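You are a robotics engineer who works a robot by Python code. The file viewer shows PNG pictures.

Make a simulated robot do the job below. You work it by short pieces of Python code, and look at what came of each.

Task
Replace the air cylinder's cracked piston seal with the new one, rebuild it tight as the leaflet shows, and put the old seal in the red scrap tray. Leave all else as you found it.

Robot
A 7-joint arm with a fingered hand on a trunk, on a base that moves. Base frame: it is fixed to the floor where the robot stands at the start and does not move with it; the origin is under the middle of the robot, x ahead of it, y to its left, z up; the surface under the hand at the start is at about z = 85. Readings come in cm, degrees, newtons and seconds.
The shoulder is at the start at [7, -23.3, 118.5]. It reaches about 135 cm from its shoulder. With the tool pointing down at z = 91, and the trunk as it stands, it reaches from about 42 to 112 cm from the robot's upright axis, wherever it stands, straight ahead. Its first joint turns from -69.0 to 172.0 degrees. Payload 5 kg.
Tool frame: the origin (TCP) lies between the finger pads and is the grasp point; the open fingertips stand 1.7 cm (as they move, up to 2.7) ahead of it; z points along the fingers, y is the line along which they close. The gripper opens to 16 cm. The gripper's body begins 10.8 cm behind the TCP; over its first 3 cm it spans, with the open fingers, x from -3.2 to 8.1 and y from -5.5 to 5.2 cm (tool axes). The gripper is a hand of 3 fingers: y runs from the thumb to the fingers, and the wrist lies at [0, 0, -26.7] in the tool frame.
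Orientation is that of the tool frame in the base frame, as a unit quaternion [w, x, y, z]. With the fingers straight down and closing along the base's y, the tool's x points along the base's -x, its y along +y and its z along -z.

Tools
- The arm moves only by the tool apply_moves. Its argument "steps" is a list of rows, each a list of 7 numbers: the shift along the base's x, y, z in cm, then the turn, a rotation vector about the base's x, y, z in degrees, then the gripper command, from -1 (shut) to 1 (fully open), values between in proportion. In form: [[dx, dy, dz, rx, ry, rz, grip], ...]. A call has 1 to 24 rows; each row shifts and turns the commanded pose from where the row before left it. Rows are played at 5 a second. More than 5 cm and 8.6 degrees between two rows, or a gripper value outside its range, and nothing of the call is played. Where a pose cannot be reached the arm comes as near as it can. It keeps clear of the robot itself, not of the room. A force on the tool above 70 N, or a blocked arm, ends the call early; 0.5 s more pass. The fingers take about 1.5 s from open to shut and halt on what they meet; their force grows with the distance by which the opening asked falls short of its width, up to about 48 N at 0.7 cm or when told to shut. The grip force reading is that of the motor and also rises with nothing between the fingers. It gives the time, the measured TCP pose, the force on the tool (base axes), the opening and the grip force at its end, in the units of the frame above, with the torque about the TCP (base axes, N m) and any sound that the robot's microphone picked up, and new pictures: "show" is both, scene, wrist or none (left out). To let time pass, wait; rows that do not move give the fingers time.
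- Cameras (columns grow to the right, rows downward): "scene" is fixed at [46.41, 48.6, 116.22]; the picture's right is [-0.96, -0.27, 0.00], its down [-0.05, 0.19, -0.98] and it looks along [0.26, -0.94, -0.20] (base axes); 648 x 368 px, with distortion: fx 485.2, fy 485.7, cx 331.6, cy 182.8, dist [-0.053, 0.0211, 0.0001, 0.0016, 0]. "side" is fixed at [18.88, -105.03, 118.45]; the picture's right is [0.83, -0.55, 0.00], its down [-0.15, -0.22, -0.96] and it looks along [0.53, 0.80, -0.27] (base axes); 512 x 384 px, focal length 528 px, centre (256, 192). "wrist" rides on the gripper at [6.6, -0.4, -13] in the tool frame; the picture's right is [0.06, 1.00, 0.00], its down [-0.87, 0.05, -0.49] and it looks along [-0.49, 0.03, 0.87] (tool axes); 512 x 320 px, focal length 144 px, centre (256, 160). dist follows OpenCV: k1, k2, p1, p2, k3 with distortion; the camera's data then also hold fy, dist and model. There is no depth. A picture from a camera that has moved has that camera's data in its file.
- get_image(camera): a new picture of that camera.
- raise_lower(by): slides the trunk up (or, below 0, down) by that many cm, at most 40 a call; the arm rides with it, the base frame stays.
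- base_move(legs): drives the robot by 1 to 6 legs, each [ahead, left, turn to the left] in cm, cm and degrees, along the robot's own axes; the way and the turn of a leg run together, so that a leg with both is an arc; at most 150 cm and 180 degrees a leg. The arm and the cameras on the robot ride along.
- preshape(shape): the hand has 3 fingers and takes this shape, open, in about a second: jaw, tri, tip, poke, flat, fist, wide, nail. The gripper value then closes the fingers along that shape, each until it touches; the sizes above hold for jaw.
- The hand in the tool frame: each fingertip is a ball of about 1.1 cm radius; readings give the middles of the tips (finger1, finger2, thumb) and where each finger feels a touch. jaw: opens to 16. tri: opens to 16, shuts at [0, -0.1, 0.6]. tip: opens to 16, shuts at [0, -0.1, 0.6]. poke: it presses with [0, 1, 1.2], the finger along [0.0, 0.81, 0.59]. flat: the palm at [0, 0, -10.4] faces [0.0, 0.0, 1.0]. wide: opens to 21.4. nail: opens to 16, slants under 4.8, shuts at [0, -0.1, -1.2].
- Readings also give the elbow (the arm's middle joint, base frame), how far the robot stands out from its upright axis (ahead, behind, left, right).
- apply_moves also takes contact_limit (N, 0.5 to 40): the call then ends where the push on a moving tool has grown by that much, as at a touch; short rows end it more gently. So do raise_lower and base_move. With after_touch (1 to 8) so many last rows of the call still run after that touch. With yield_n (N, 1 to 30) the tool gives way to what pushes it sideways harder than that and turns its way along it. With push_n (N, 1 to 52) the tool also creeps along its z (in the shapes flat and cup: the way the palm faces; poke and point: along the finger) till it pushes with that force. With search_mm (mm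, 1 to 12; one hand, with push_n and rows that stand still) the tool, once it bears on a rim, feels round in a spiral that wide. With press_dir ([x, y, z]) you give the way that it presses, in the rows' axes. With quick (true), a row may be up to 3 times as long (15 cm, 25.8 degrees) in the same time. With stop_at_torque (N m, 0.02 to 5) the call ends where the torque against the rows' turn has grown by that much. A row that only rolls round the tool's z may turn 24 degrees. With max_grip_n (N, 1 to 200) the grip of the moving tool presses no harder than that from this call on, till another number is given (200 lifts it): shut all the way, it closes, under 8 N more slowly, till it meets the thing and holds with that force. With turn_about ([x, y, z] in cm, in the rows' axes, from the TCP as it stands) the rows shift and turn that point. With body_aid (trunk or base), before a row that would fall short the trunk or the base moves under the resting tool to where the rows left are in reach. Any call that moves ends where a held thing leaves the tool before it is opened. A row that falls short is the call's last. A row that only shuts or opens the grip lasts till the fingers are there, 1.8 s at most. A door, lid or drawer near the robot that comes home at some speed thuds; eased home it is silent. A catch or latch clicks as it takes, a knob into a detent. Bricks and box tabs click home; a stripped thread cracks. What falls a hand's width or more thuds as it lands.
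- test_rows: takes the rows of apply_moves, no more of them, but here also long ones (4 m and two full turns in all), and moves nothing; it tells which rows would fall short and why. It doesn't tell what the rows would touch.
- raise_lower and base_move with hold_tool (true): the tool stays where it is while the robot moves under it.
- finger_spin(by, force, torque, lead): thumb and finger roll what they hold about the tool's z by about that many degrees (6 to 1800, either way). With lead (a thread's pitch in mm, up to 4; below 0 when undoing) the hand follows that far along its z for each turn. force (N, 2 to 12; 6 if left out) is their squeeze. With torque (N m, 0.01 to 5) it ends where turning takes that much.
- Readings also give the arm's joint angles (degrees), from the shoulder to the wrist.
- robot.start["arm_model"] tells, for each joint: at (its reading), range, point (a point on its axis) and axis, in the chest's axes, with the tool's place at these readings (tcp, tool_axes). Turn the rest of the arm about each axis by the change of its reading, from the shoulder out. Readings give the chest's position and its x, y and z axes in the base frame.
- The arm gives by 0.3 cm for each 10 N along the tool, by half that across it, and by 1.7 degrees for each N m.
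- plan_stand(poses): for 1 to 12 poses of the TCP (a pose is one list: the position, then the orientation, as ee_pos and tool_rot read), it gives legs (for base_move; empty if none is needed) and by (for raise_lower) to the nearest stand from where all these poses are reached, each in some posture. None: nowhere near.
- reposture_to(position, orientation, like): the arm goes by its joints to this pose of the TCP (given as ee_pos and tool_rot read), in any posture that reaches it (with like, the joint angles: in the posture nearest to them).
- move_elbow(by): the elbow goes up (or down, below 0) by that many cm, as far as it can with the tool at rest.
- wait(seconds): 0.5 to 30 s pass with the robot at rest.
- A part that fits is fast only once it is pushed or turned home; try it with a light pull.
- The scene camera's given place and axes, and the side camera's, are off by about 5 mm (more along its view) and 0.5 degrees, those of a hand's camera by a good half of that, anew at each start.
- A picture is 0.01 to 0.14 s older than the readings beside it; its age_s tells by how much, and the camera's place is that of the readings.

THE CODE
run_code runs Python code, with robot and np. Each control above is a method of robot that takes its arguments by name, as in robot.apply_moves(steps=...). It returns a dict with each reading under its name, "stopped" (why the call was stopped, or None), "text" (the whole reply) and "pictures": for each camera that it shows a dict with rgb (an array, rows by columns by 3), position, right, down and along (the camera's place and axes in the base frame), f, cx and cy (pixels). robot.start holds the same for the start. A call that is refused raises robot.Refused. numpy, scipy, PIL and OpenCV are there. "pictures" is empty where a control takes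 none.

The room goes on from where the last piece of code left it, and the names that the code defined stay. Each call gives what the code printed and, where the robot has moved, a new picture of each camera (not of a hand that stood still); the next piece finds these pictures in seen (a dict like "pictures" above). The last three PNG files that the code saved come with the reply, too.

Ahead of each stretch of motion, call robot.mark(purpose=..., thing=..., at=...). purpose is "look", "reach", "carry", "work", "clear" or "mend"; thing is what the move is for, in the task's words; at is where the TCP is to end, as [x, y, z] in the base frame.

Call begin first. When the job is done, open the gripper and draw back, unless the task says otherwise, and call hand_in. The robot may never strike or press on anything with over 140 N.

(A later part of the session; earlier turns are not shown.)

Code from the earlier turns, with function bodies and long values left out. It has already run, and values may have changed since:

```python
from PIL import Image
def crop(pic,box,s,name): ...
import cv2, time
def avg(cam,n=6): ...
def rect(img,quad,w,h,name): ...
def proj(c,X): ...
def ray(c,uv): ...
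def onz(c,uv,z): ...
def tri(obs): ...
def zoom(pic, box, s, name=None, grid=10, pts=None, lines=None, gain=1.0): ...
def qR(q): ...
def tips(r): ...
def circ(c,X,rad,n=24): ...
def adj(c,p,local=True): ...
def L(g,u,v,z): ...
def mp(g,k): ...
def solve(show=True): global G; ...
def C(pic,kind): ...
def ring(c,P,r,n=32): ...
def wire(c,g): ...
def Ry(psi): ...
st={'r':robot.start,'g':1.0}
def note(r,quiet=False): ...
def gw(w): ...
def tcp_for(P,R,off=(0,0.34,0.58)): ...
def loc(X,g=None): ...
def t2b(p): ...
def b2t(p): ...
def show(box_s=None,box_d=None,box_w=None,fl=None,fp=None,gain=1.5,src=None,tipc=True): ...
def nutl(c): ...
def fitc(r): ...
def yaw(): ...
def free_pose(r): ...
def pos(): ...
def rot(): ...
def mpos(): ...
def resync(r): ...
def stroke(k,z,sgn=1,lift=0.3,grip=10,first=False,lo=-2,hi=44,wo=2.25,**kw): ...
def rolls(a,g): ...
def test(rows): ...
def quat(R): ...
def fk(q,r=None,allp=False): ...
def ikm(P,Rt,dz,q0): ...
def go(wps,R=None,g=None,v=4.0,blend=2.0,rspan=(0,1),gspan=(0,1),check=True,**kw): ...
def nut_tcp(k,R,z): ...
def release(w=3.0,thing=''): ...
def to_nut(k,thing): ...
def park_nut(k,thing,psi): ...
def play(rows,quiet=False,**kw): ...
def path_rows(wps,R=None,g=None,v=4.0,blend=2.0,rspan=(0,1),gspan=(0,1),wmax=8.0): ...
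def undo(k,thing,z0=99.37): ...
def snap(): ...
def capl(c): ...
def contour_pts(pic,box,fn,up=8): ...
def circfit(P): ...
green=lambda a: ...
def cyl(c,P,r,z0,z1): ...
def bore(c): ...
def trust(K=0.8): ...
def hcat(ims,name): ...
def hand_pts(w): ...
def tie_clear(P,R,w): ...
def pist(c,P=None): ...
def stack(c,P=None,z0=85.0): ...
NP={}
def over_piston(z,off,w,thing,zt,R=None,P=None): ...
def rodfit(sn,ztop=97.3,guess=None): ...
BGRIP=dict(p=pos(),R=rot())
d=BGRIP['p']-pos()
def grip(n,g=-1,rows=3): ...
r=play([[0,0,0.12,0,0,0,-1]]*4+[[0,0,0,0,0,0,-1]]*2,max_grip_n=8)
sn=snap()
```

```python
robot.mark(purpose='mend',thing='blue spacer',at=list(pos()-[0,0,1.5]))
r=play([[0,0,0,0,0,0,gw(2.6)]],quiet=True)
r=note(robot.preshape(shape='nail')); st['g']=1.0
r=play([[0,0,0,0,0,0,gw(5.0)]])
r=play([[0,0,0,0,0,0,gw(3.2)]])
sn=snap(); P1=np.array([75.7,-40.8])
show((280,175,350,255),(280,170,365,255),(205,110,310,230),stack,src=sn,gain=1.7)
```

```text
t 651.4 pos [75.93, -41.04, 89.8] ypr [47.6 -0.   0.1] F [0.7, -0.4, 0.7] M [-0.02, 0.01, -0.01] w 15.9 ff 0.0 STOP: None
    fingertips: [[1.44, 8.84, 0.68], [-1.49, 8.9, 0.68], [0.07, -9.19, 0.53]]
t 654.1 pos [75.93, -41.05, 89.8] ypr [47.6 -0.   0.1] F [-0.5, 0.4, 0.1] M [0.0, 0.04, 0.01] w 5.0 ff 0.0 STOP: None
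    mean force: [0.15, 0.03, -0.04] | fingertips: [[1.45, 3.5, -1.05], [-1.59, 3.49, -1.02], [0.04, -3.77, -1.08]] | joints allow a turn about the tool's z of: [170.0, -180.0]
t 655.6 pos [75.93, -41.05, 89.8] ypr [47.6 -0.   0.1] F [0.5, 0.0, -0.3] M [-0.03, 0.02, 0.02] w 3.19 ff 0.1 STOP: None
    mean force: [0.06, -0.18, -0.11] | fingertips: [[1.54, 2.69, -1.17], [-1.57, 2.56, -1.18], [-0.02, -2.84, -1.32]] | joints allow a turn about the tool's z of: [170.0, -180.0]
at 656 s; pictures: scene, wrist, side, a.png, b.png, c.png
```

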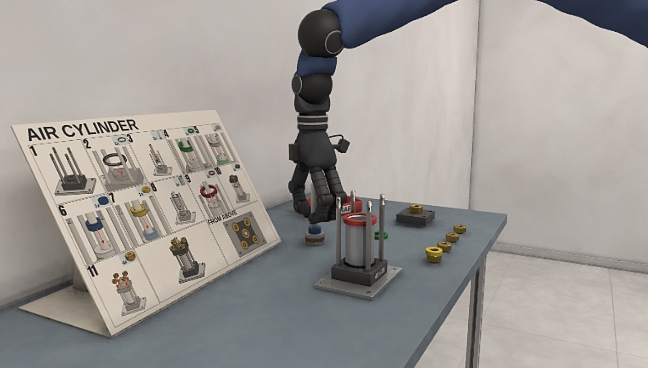

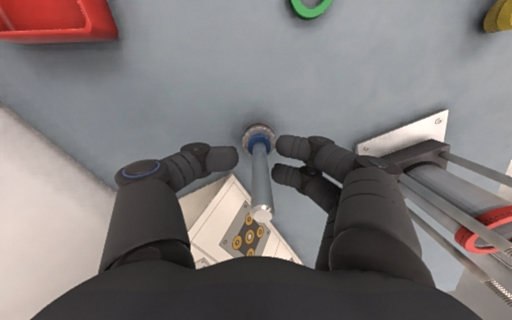

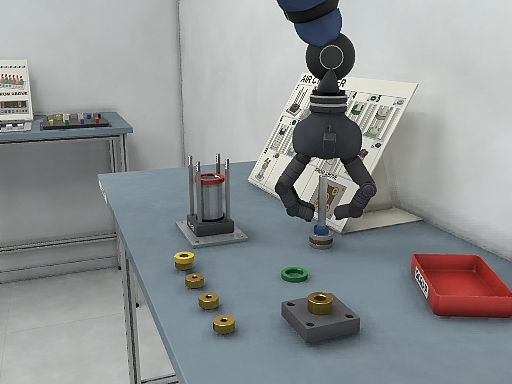

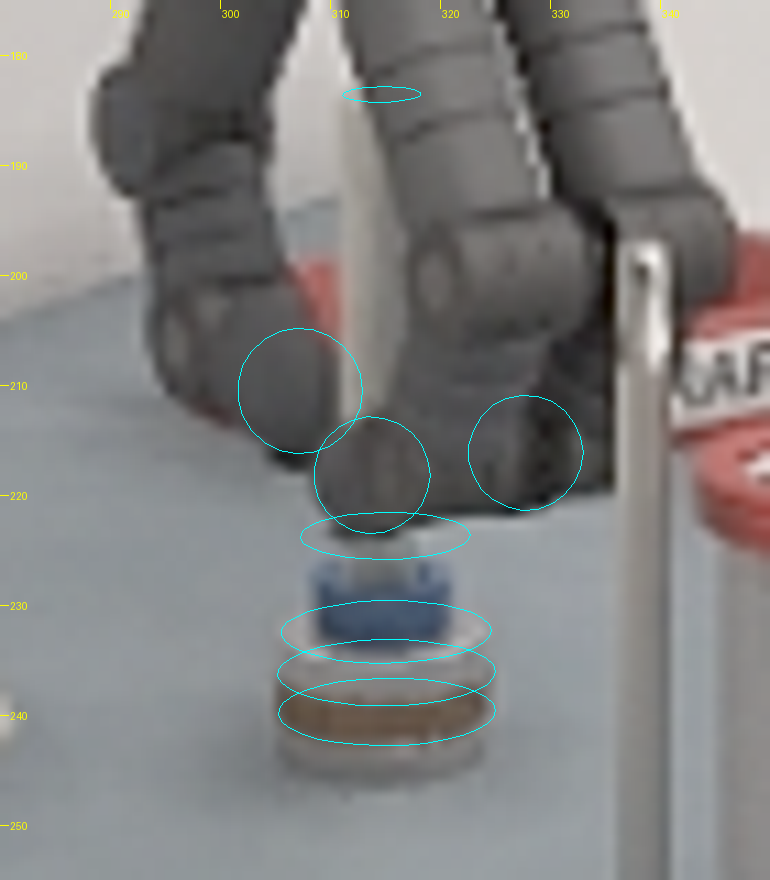

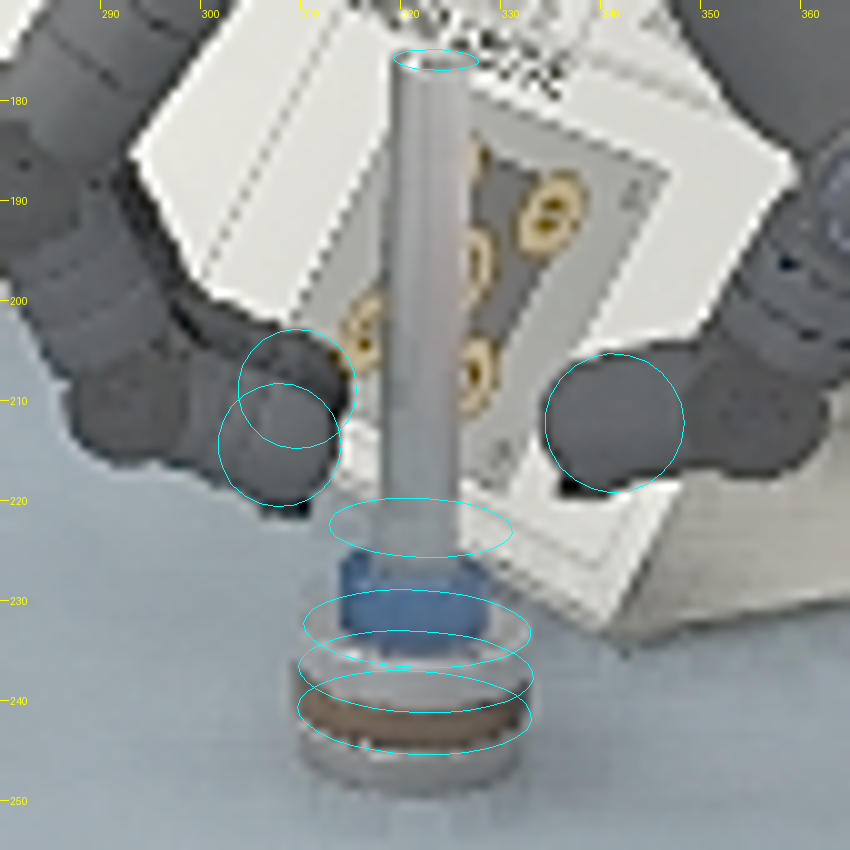

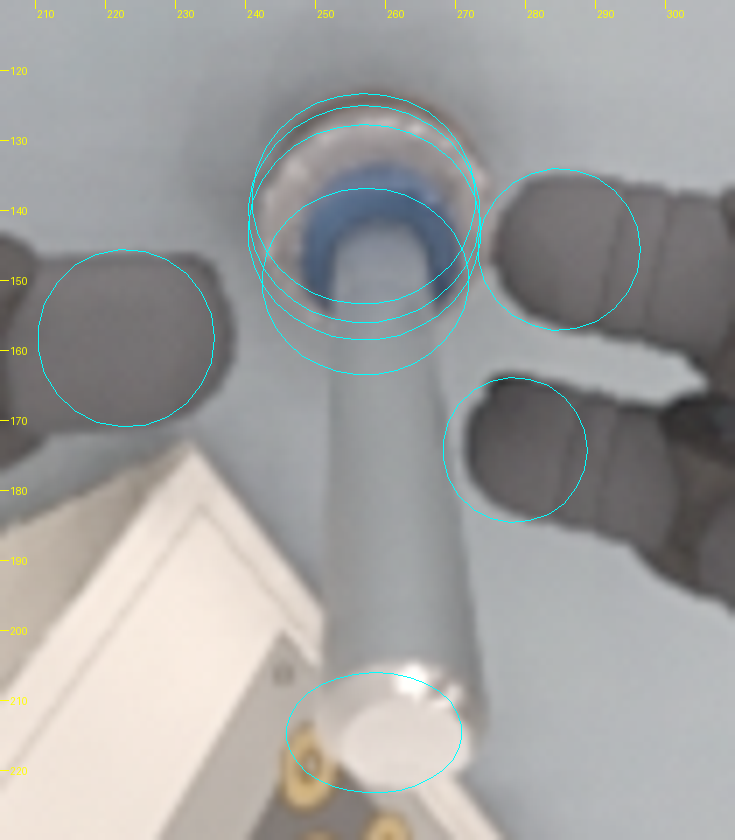

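```python
trust(0.8); P1=np.array([75.62,-40.73])
tb=np.r_[P1,87.3]-rot()@np.array([0,0.34,0])
robot.mark(purpose='reach',thing='blue spacer',at=list(tb))
r=go([tb+[0,0,1.3]],g=gw(2.4),v=0.6,gspan=(0,.5))
r=go([tb-[0,0,0.4]],v=0.3,contact_limit=1.5)
sn=snap()
show((285,205,350,255),(290,205,355,252),(225,120,295,190),None,src=sn,gain=1.7,tipc=False)
```

```text
t 656.9 pos [75.77, -40.81, 88.62] ypr [47.6 -0.   0.1] F [-0.4, 0.7, -0.7] M [0.05, -0.04, 0.03] w 2.47 ff 0.1 STOP: None
    fingertips: [[1.52, 2.28, -1.21], [-1.46, 2.25, -1.24], [-0.01, -2.37, -1.3]] | joints allow a turn about the tool's z of: [170.0, -180.0]
t 658.8 pos [75.8, -40.77, 87.41] ypr [47.6 -0.1  0.2] F [1.0, -0.1, 0.9] M [-0.01, 0.0, 0.03] w 2.42 ff 0.0 STOP: stopped in row 7: the force on the tool changed by as much as was asked; the commanded pose now lies on the row's line, as far along as the tool got
    fingertips: [[1.49, 2.3, -1.09], [-1.46, 2.25, -1.24], [-0.03, -2.29, -1.22]] | touch: [[1.15, 1.65, -0.09], -, -] | joints allow a turn about the tool's z of: [170.0, -180.0] | stopped in row 7: the force on the tool changed by as much as was asked; the commanded pose now lies on the row's line, as far along as the tool got
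at 659 s; pictures: scene, wrist, side, a.png, b.png, c.png
```

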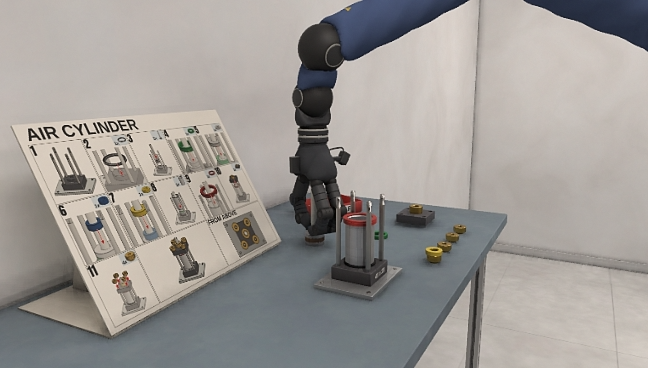

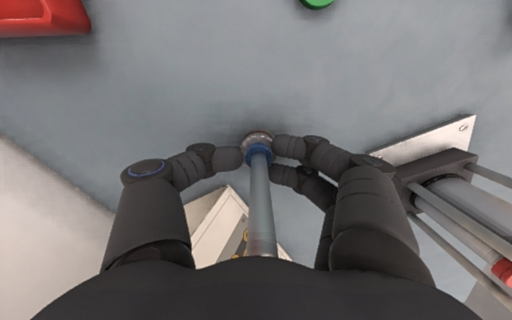

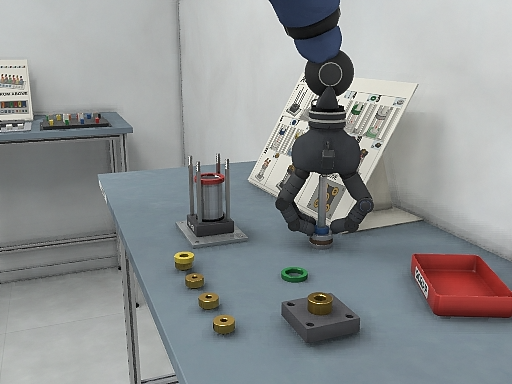

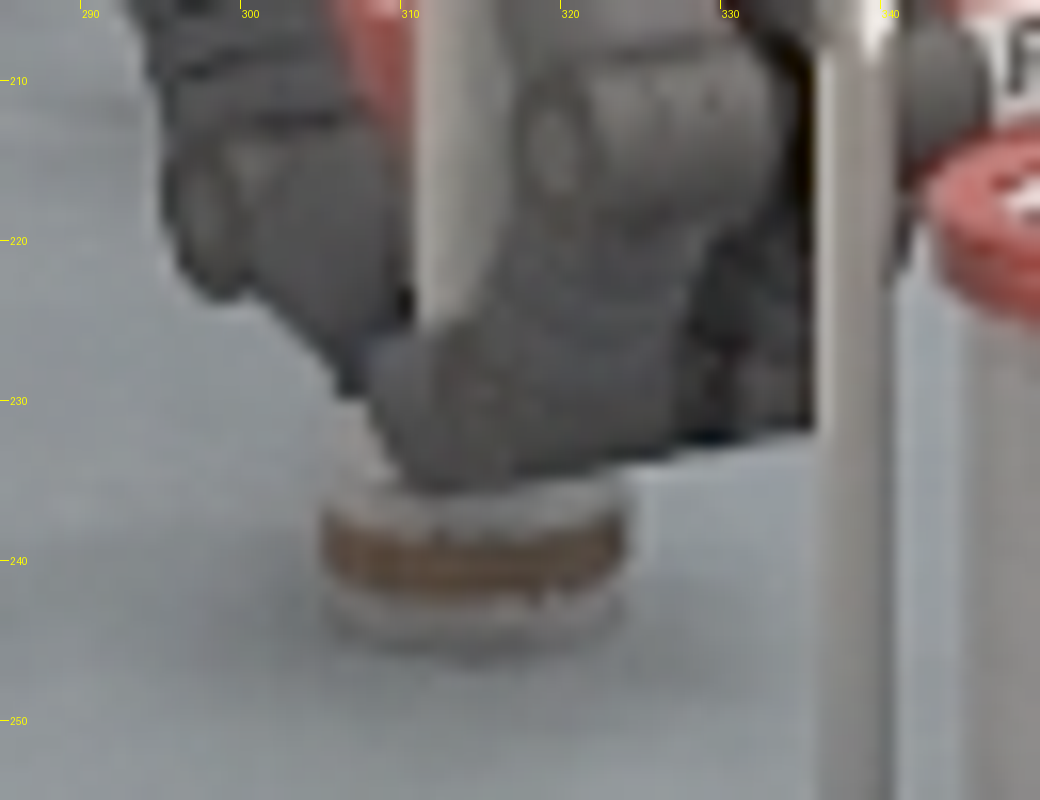

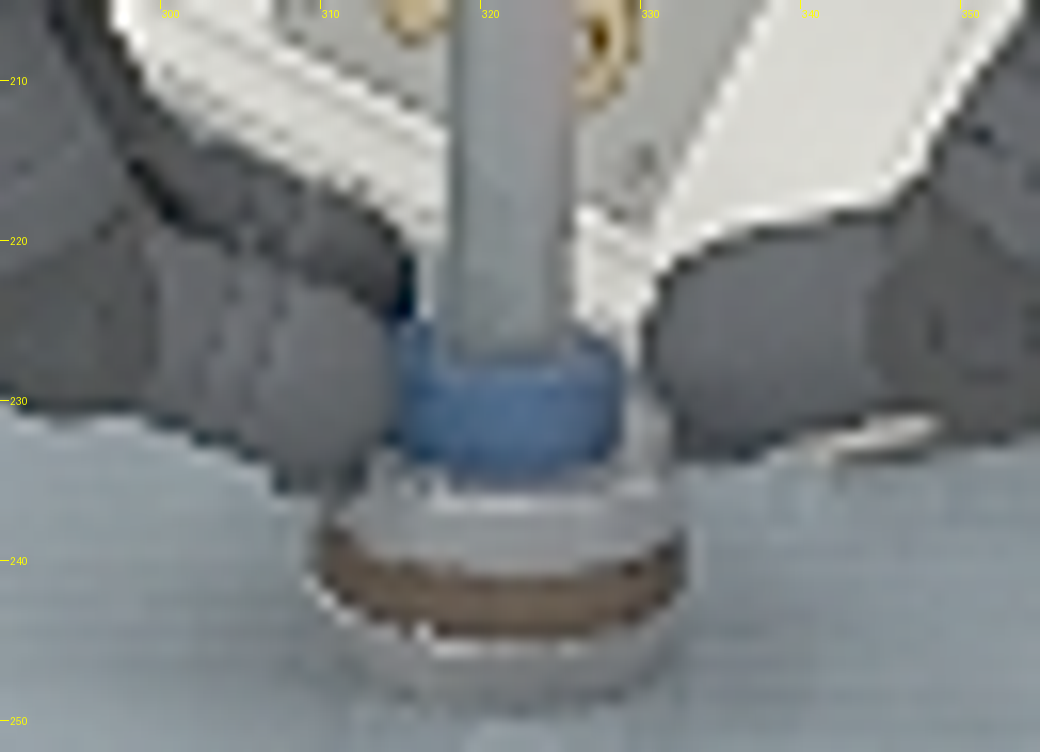

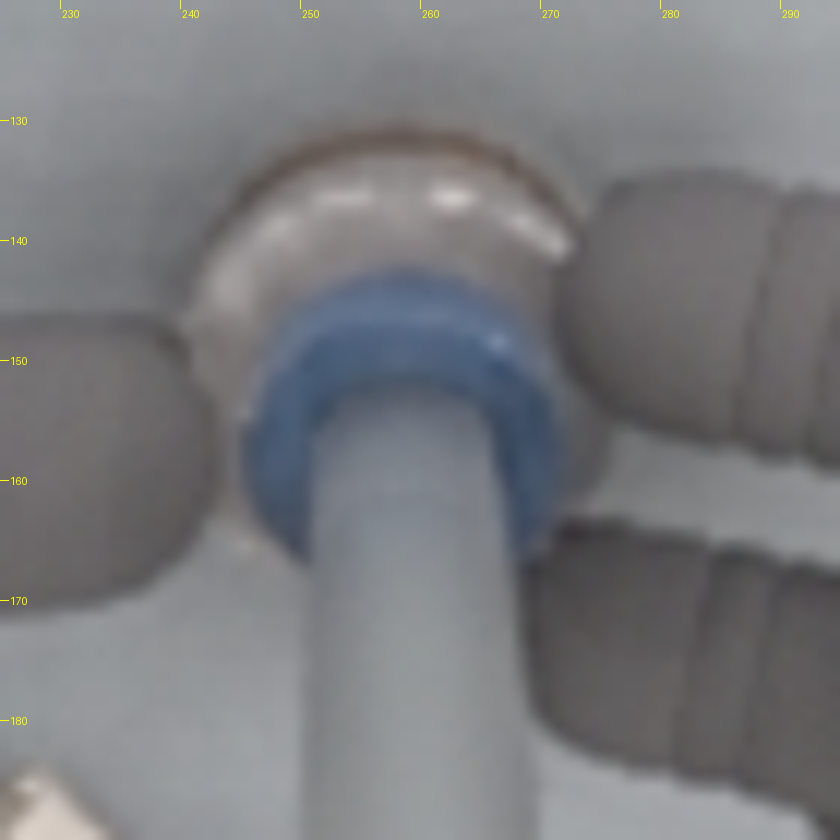

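```python
r=play([[0,0,0,0,0,0,-1]]*4,max_grip_n=10,push_n=2)
if r.get('touch') and all(r['touch']): fitc(r)
BGRIP=dict(p=mpos(),R=rot())
robot.mark(purpose='carry',thing='blue spacer',at=[NP['C'][0],NP['C'][1],86.5])
r=play([[0,0,0.15,0,0,0,-1]]+[[0,0,0.3,0,0,0,-1]]*3+[[0,0,0,0,0,0,-1]]*2)
sn=snap()
show((285,205,350,255),(290,205,355,252),(225,120,295,190),None,src=sn,gain=1.7,tipc=False)
```

```text
t 660.9 pos [75.79, -40.82, 87.12] ypr [47.6 -0.1  0.2] F [2.3, 0.3, 2.5] M [0.02, 0.03, -0.03] w 1.66 ff 9.7 STOP: None
    mean force: [0.68, 0.68, 2.6] | fingertips: [[1.56, 1.85, -1.28], [-1.5, 1.77, -1.23], [-0.07, -1.95, -1.37]] | touch: [[0.94, 1.11, -0.56], [-0.9, 1.1, -0.6], [-0.04, -0.93, -1.31]] | joints allow a turn about the tool's z of: [170.0, -180.0]
touch circle: tool [0.02 0.29] r 1.23 base [ 75.56 -40.64  87.87]
t 662.2 pos [75.75, -40.82, 88.16] ypr [47.6 -0.2  0.1] F [0.6, -0.4, -2.3] M [0.01, -0.02, 0.03] w 1.53 ff 10.1 STOP: None
    mean force: [-0.2, 0.05, -2.1] | fingertips: [[1.56, 1.85, -1.28], [-1.5, 1.77, -1.23], [-0.07, -1.95, -1.37]] | touch: [[0.96, 1.09, -0.55], [-0.96, 1.05, -0.61], [-0.06, -0.96, -1.15]] | joints allow a turn about the tool's z of: [170.0, -180.0]
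at 662 s; pictures: scene, wrist, side, a.png, b.png, c.png
```

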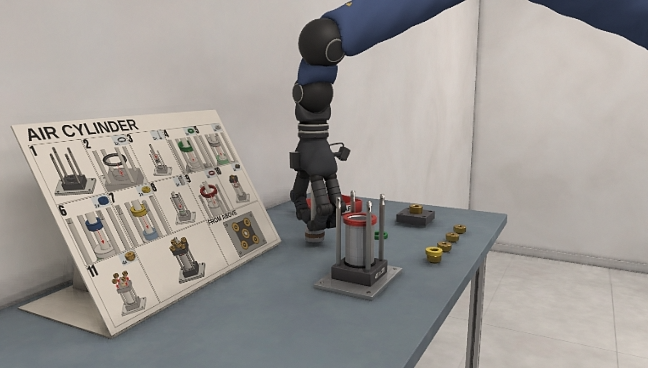

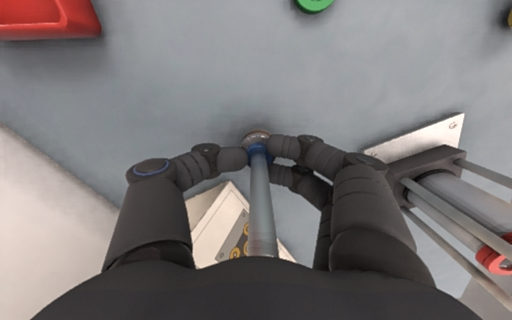

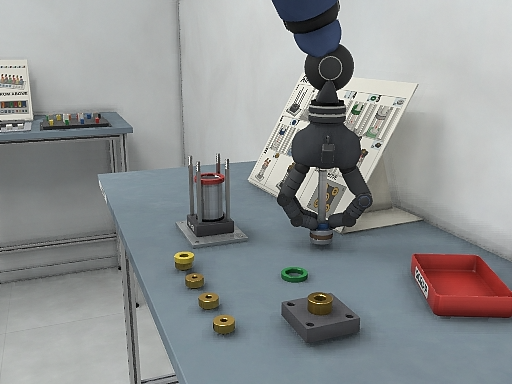

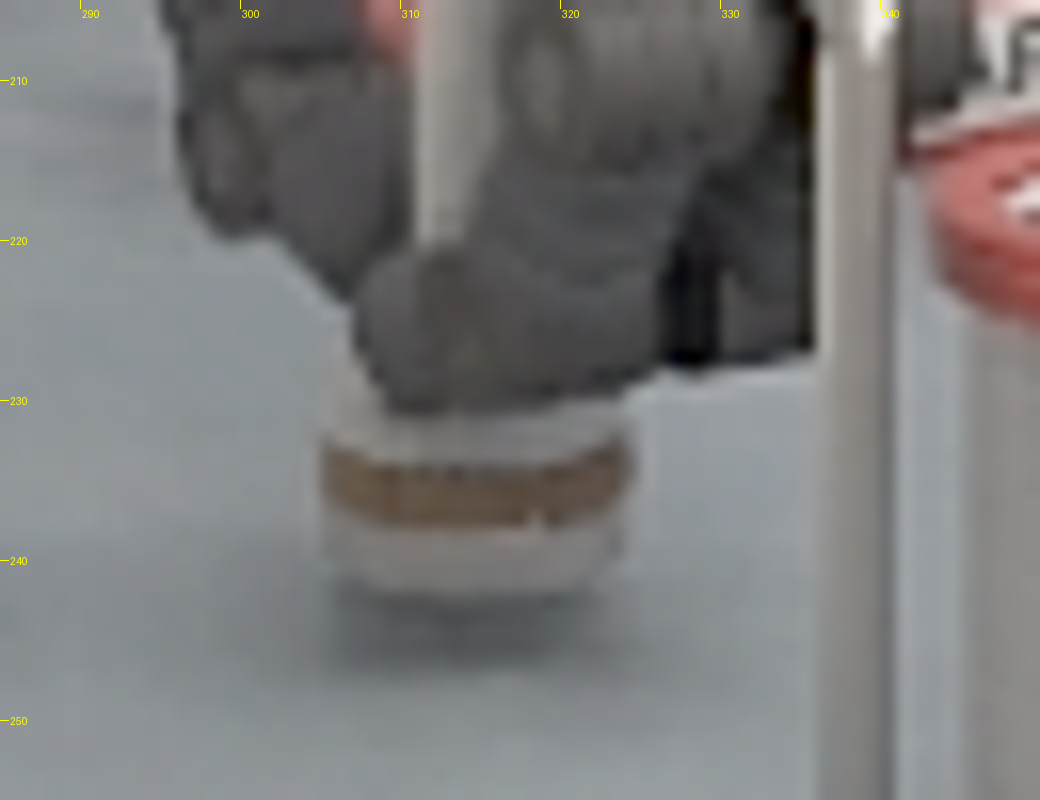

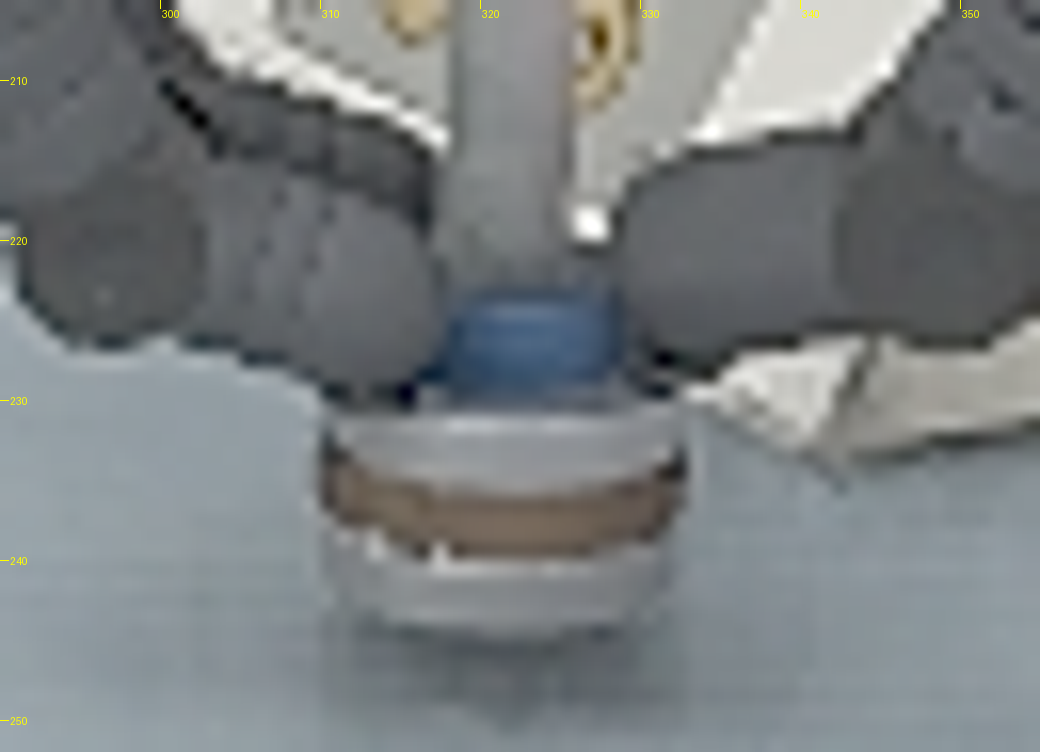

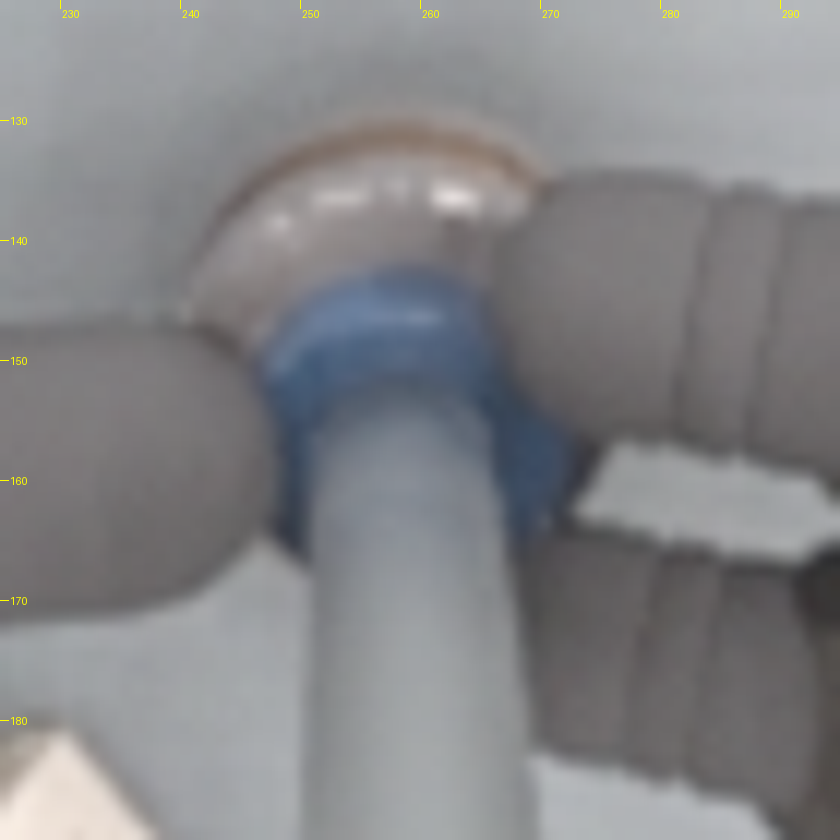

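```python
Sx=avg('scene',8)
def rect2(img,quad,w,h,box,name,sharp=0.0):
    H=cv2.getPerspectiveTransform(np.float32(quad),np.float32([[0,0],[w,0],[w,h],[0,h]]))
    o=cv2.warpPerspective(img,H,(w,h),flags=cv2.INTER_CUBIC)[box[1]:box[3],box[0]:box[2]]; Image.fromarray(o).save(name)
zoom(Sx,(52,188,165,255),13,'a.png',grid=0)
zoom(Sx,(82,248,150,320),15,'b.png',grid=0)
zoom(Sx,(120,122,240,185),13,'c.png',grid=0)
```

```text
at 662 s; pictures: a.png, b.png, c.png
```

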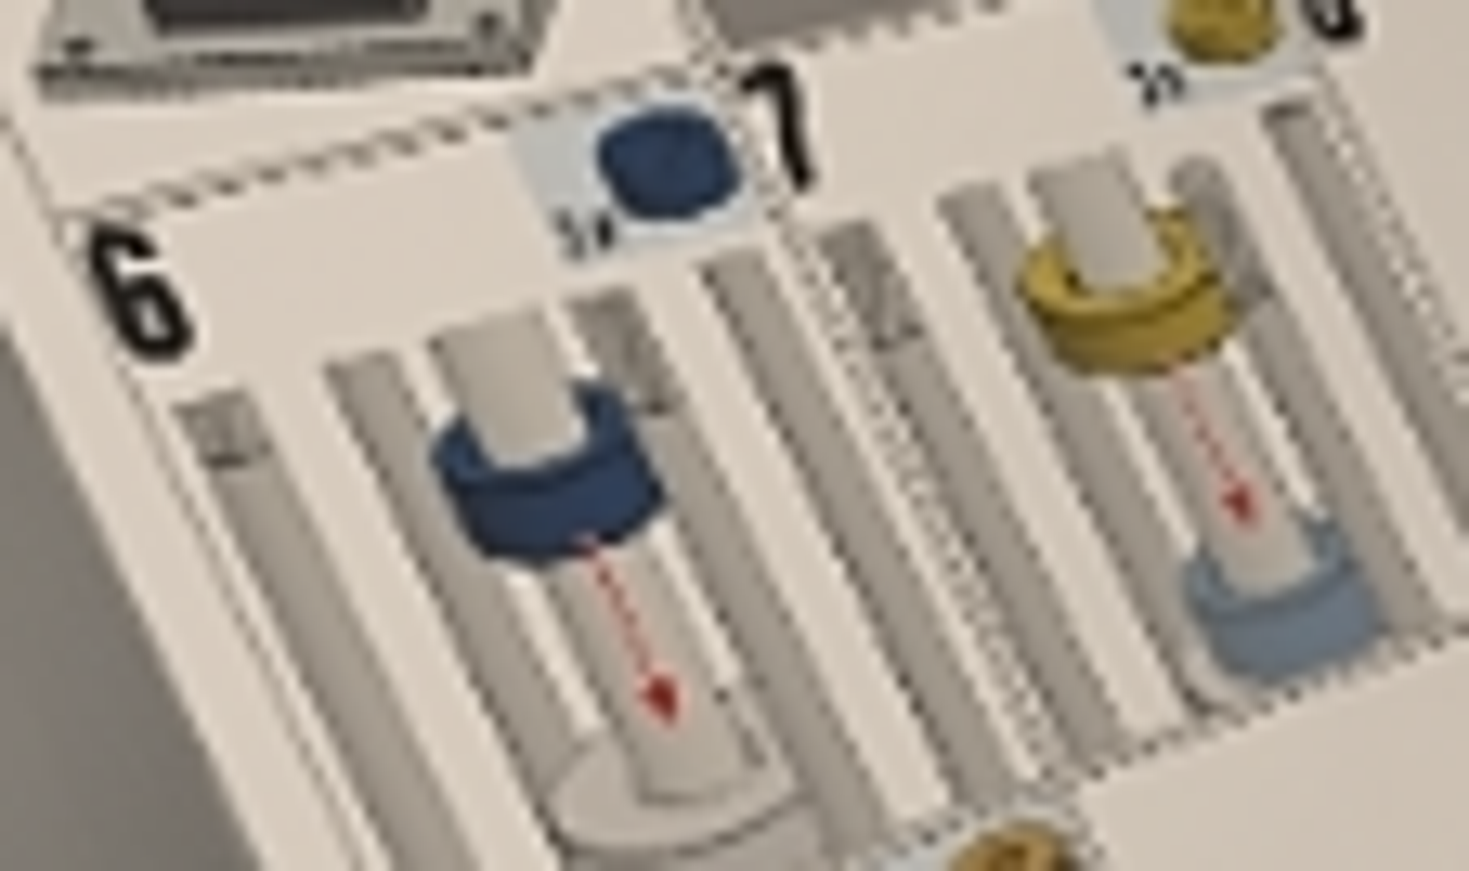

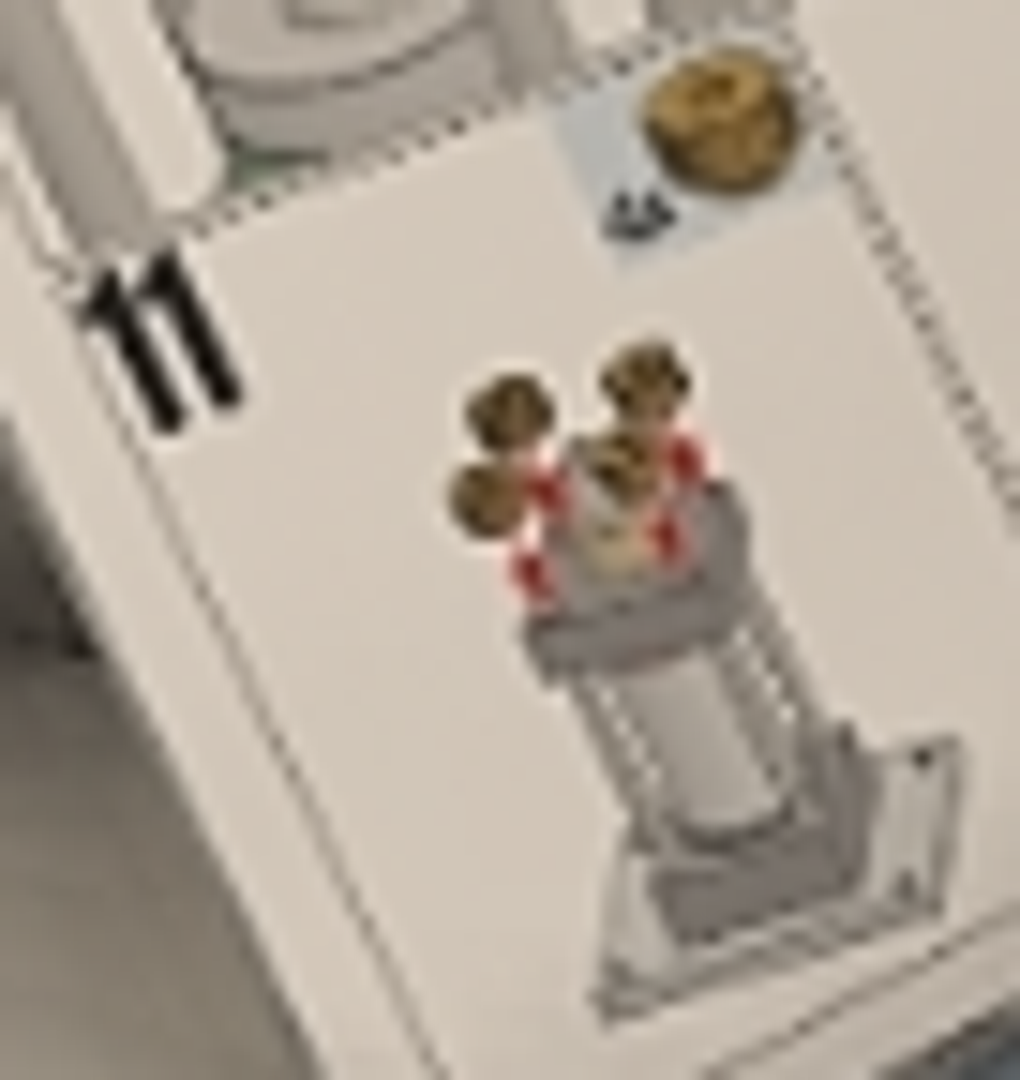

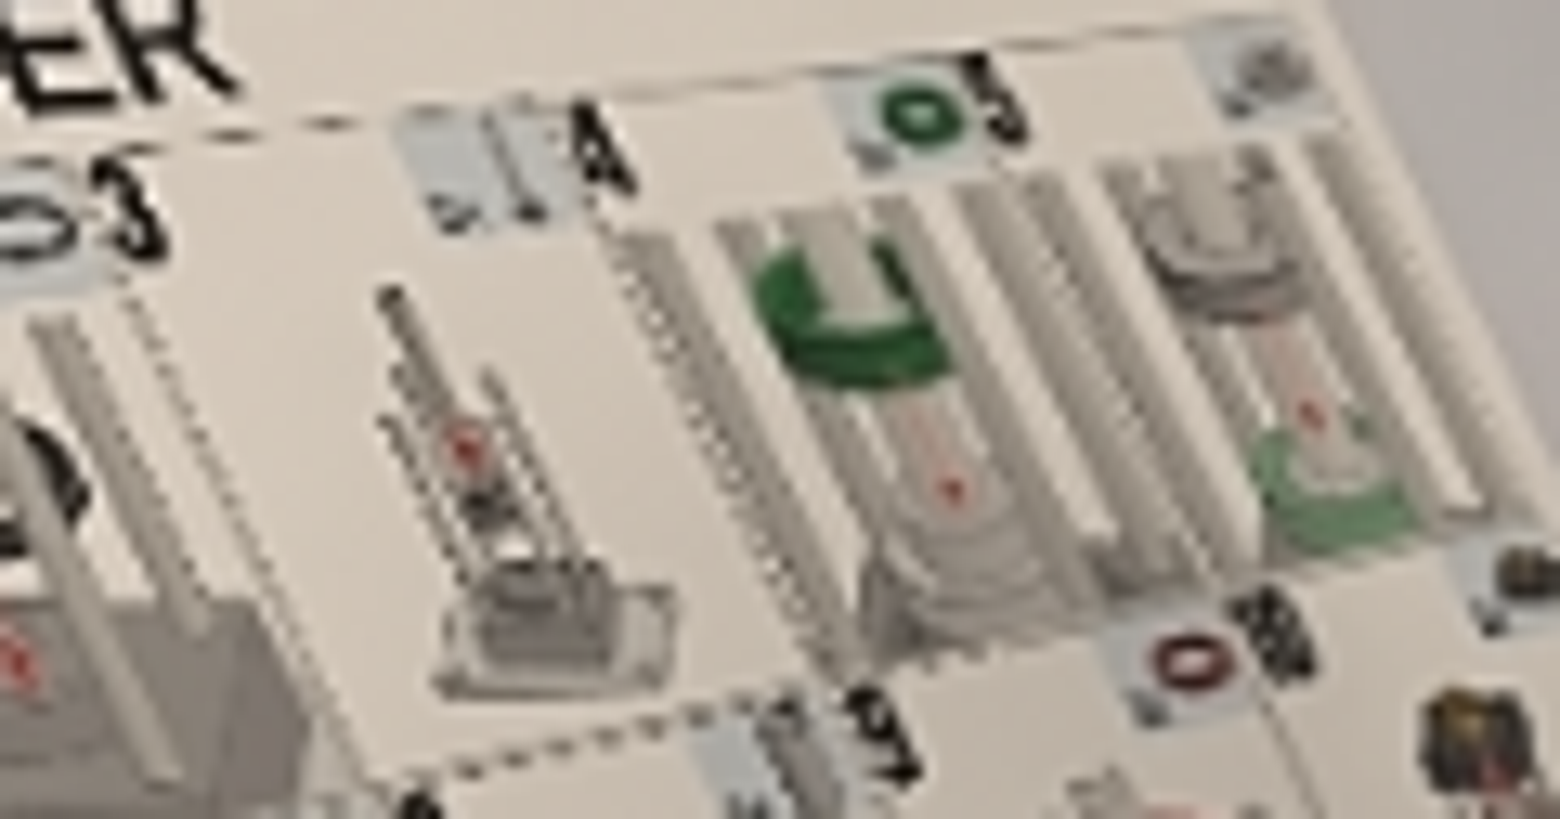

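```python
S={c:avg(c,6) for c in ('scene','side','wrist')}
show((275,190,355,270),(280,195,360,275),(176,100,336,260),src=S,tipc=False)
```

```text
at 662 s; pictures: a.png, b.png, c.png
```

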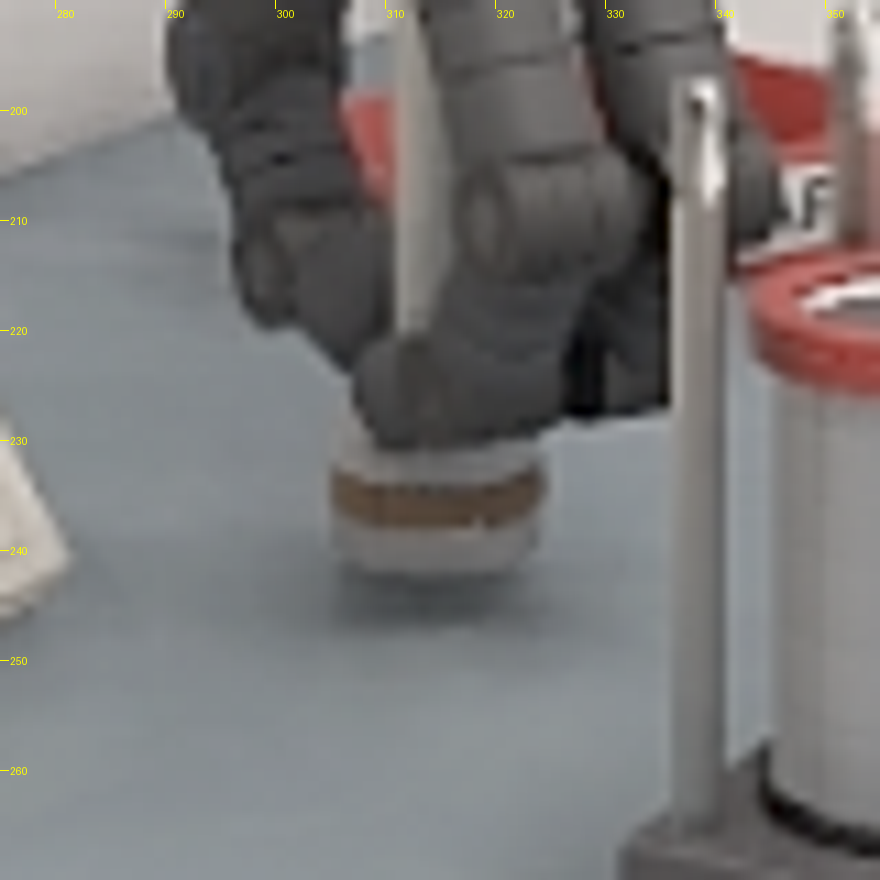

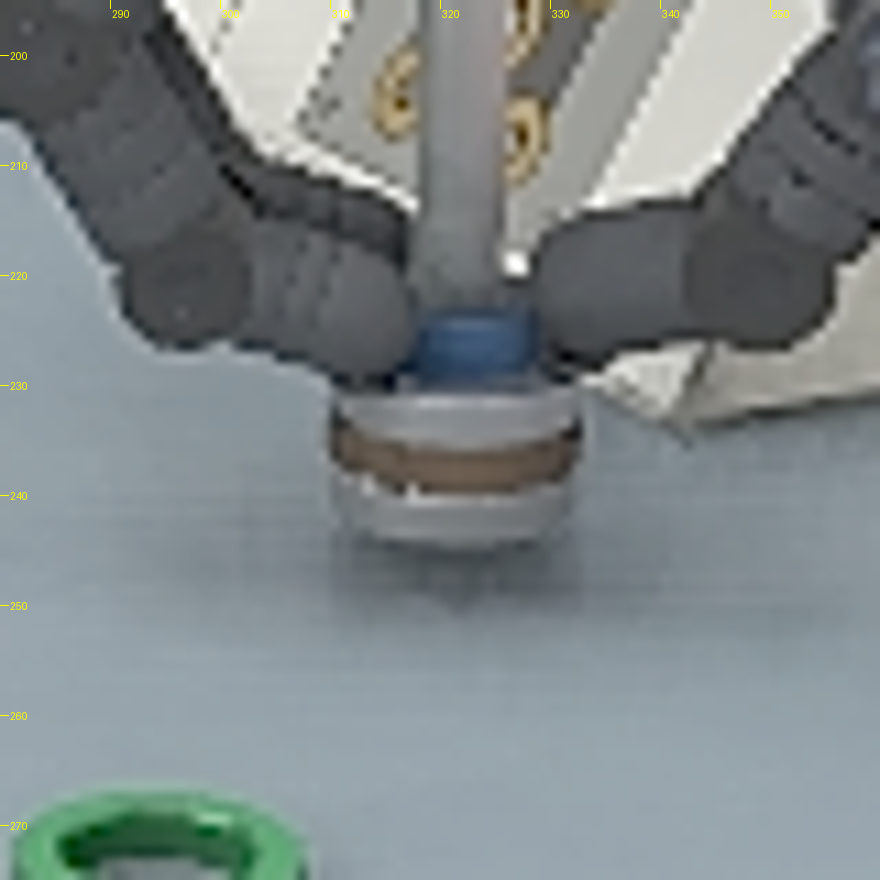

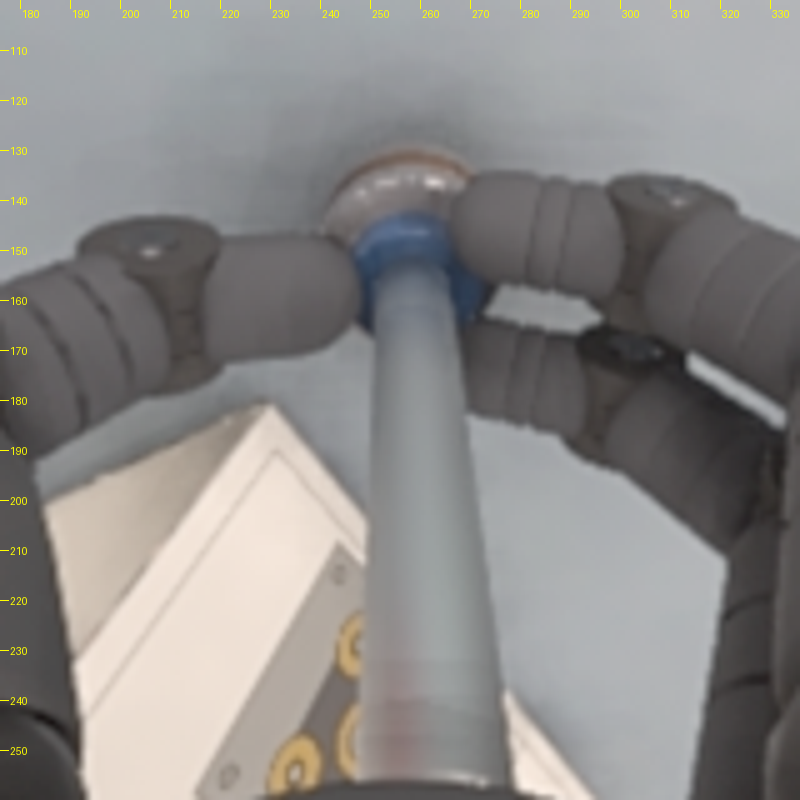

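```python
Image.fromarray(S['scene']['rgb']).resize((1296,736),Image.BICUBIC).save('a.png')
Image.fromarray(S['side']['rgb']).resize((1280,960),Image.BICUBIC).save('b.png')
Image.fromarray(S['wrist']['rgb']).resize((1280,800),Image.BICUBIC).save('c.png')
for k in ['P','S0','D0','Sc','Dc','Wc','S1','D1','W1','S2','D2','W2','D','W','Wn','YW']:
    v=globals()[k]; print(k, v['rgb'].shape if 'rgb' in v else list(v), v.get('position'))
```

```text
P ['scene', 'wrist', 'side'] None
S0 (368, 648, 3) [ 46.41  48.6  116.22]
D0 (384, 512, 3) [  18.88 -105.03  118.45]
Sc (368, 648, 3) [ 46.88  48.58 116.21]
Dc (384, 512, 3) [  19.17 -105.32  118.51]
Wc (320, 512, 3) [ 71.61 -44.9  109.9 ]
S1 (368, 648, 3) [ 46.41  48.6  116.22]
D1 (384, 512, 3) [  18.88 -105.03  118.45]
W1 (320, 512, 3) [ 54.03 -30.5  116.32]
S2 (368, 648, 3) [ 46.41  48.6  116.22]
D2 (384, 512, 3) [  18.88 -105.03  118.45]
W2 (320, 512, 3) [ 70.58 -31.23 114.23]
D (384, 512, 3) [  18.88 -105.03  118.45]
W (320, 512, 3) [ 52.5  -36.88 128.41]
Wn (320, 512, 3) [ 64.34 -62.48 100.3 ]
YW (320, 512, 3) [ 71.52 -45.87 102.95]
at 662 s; pictures: a.png, b.png, c.png
```

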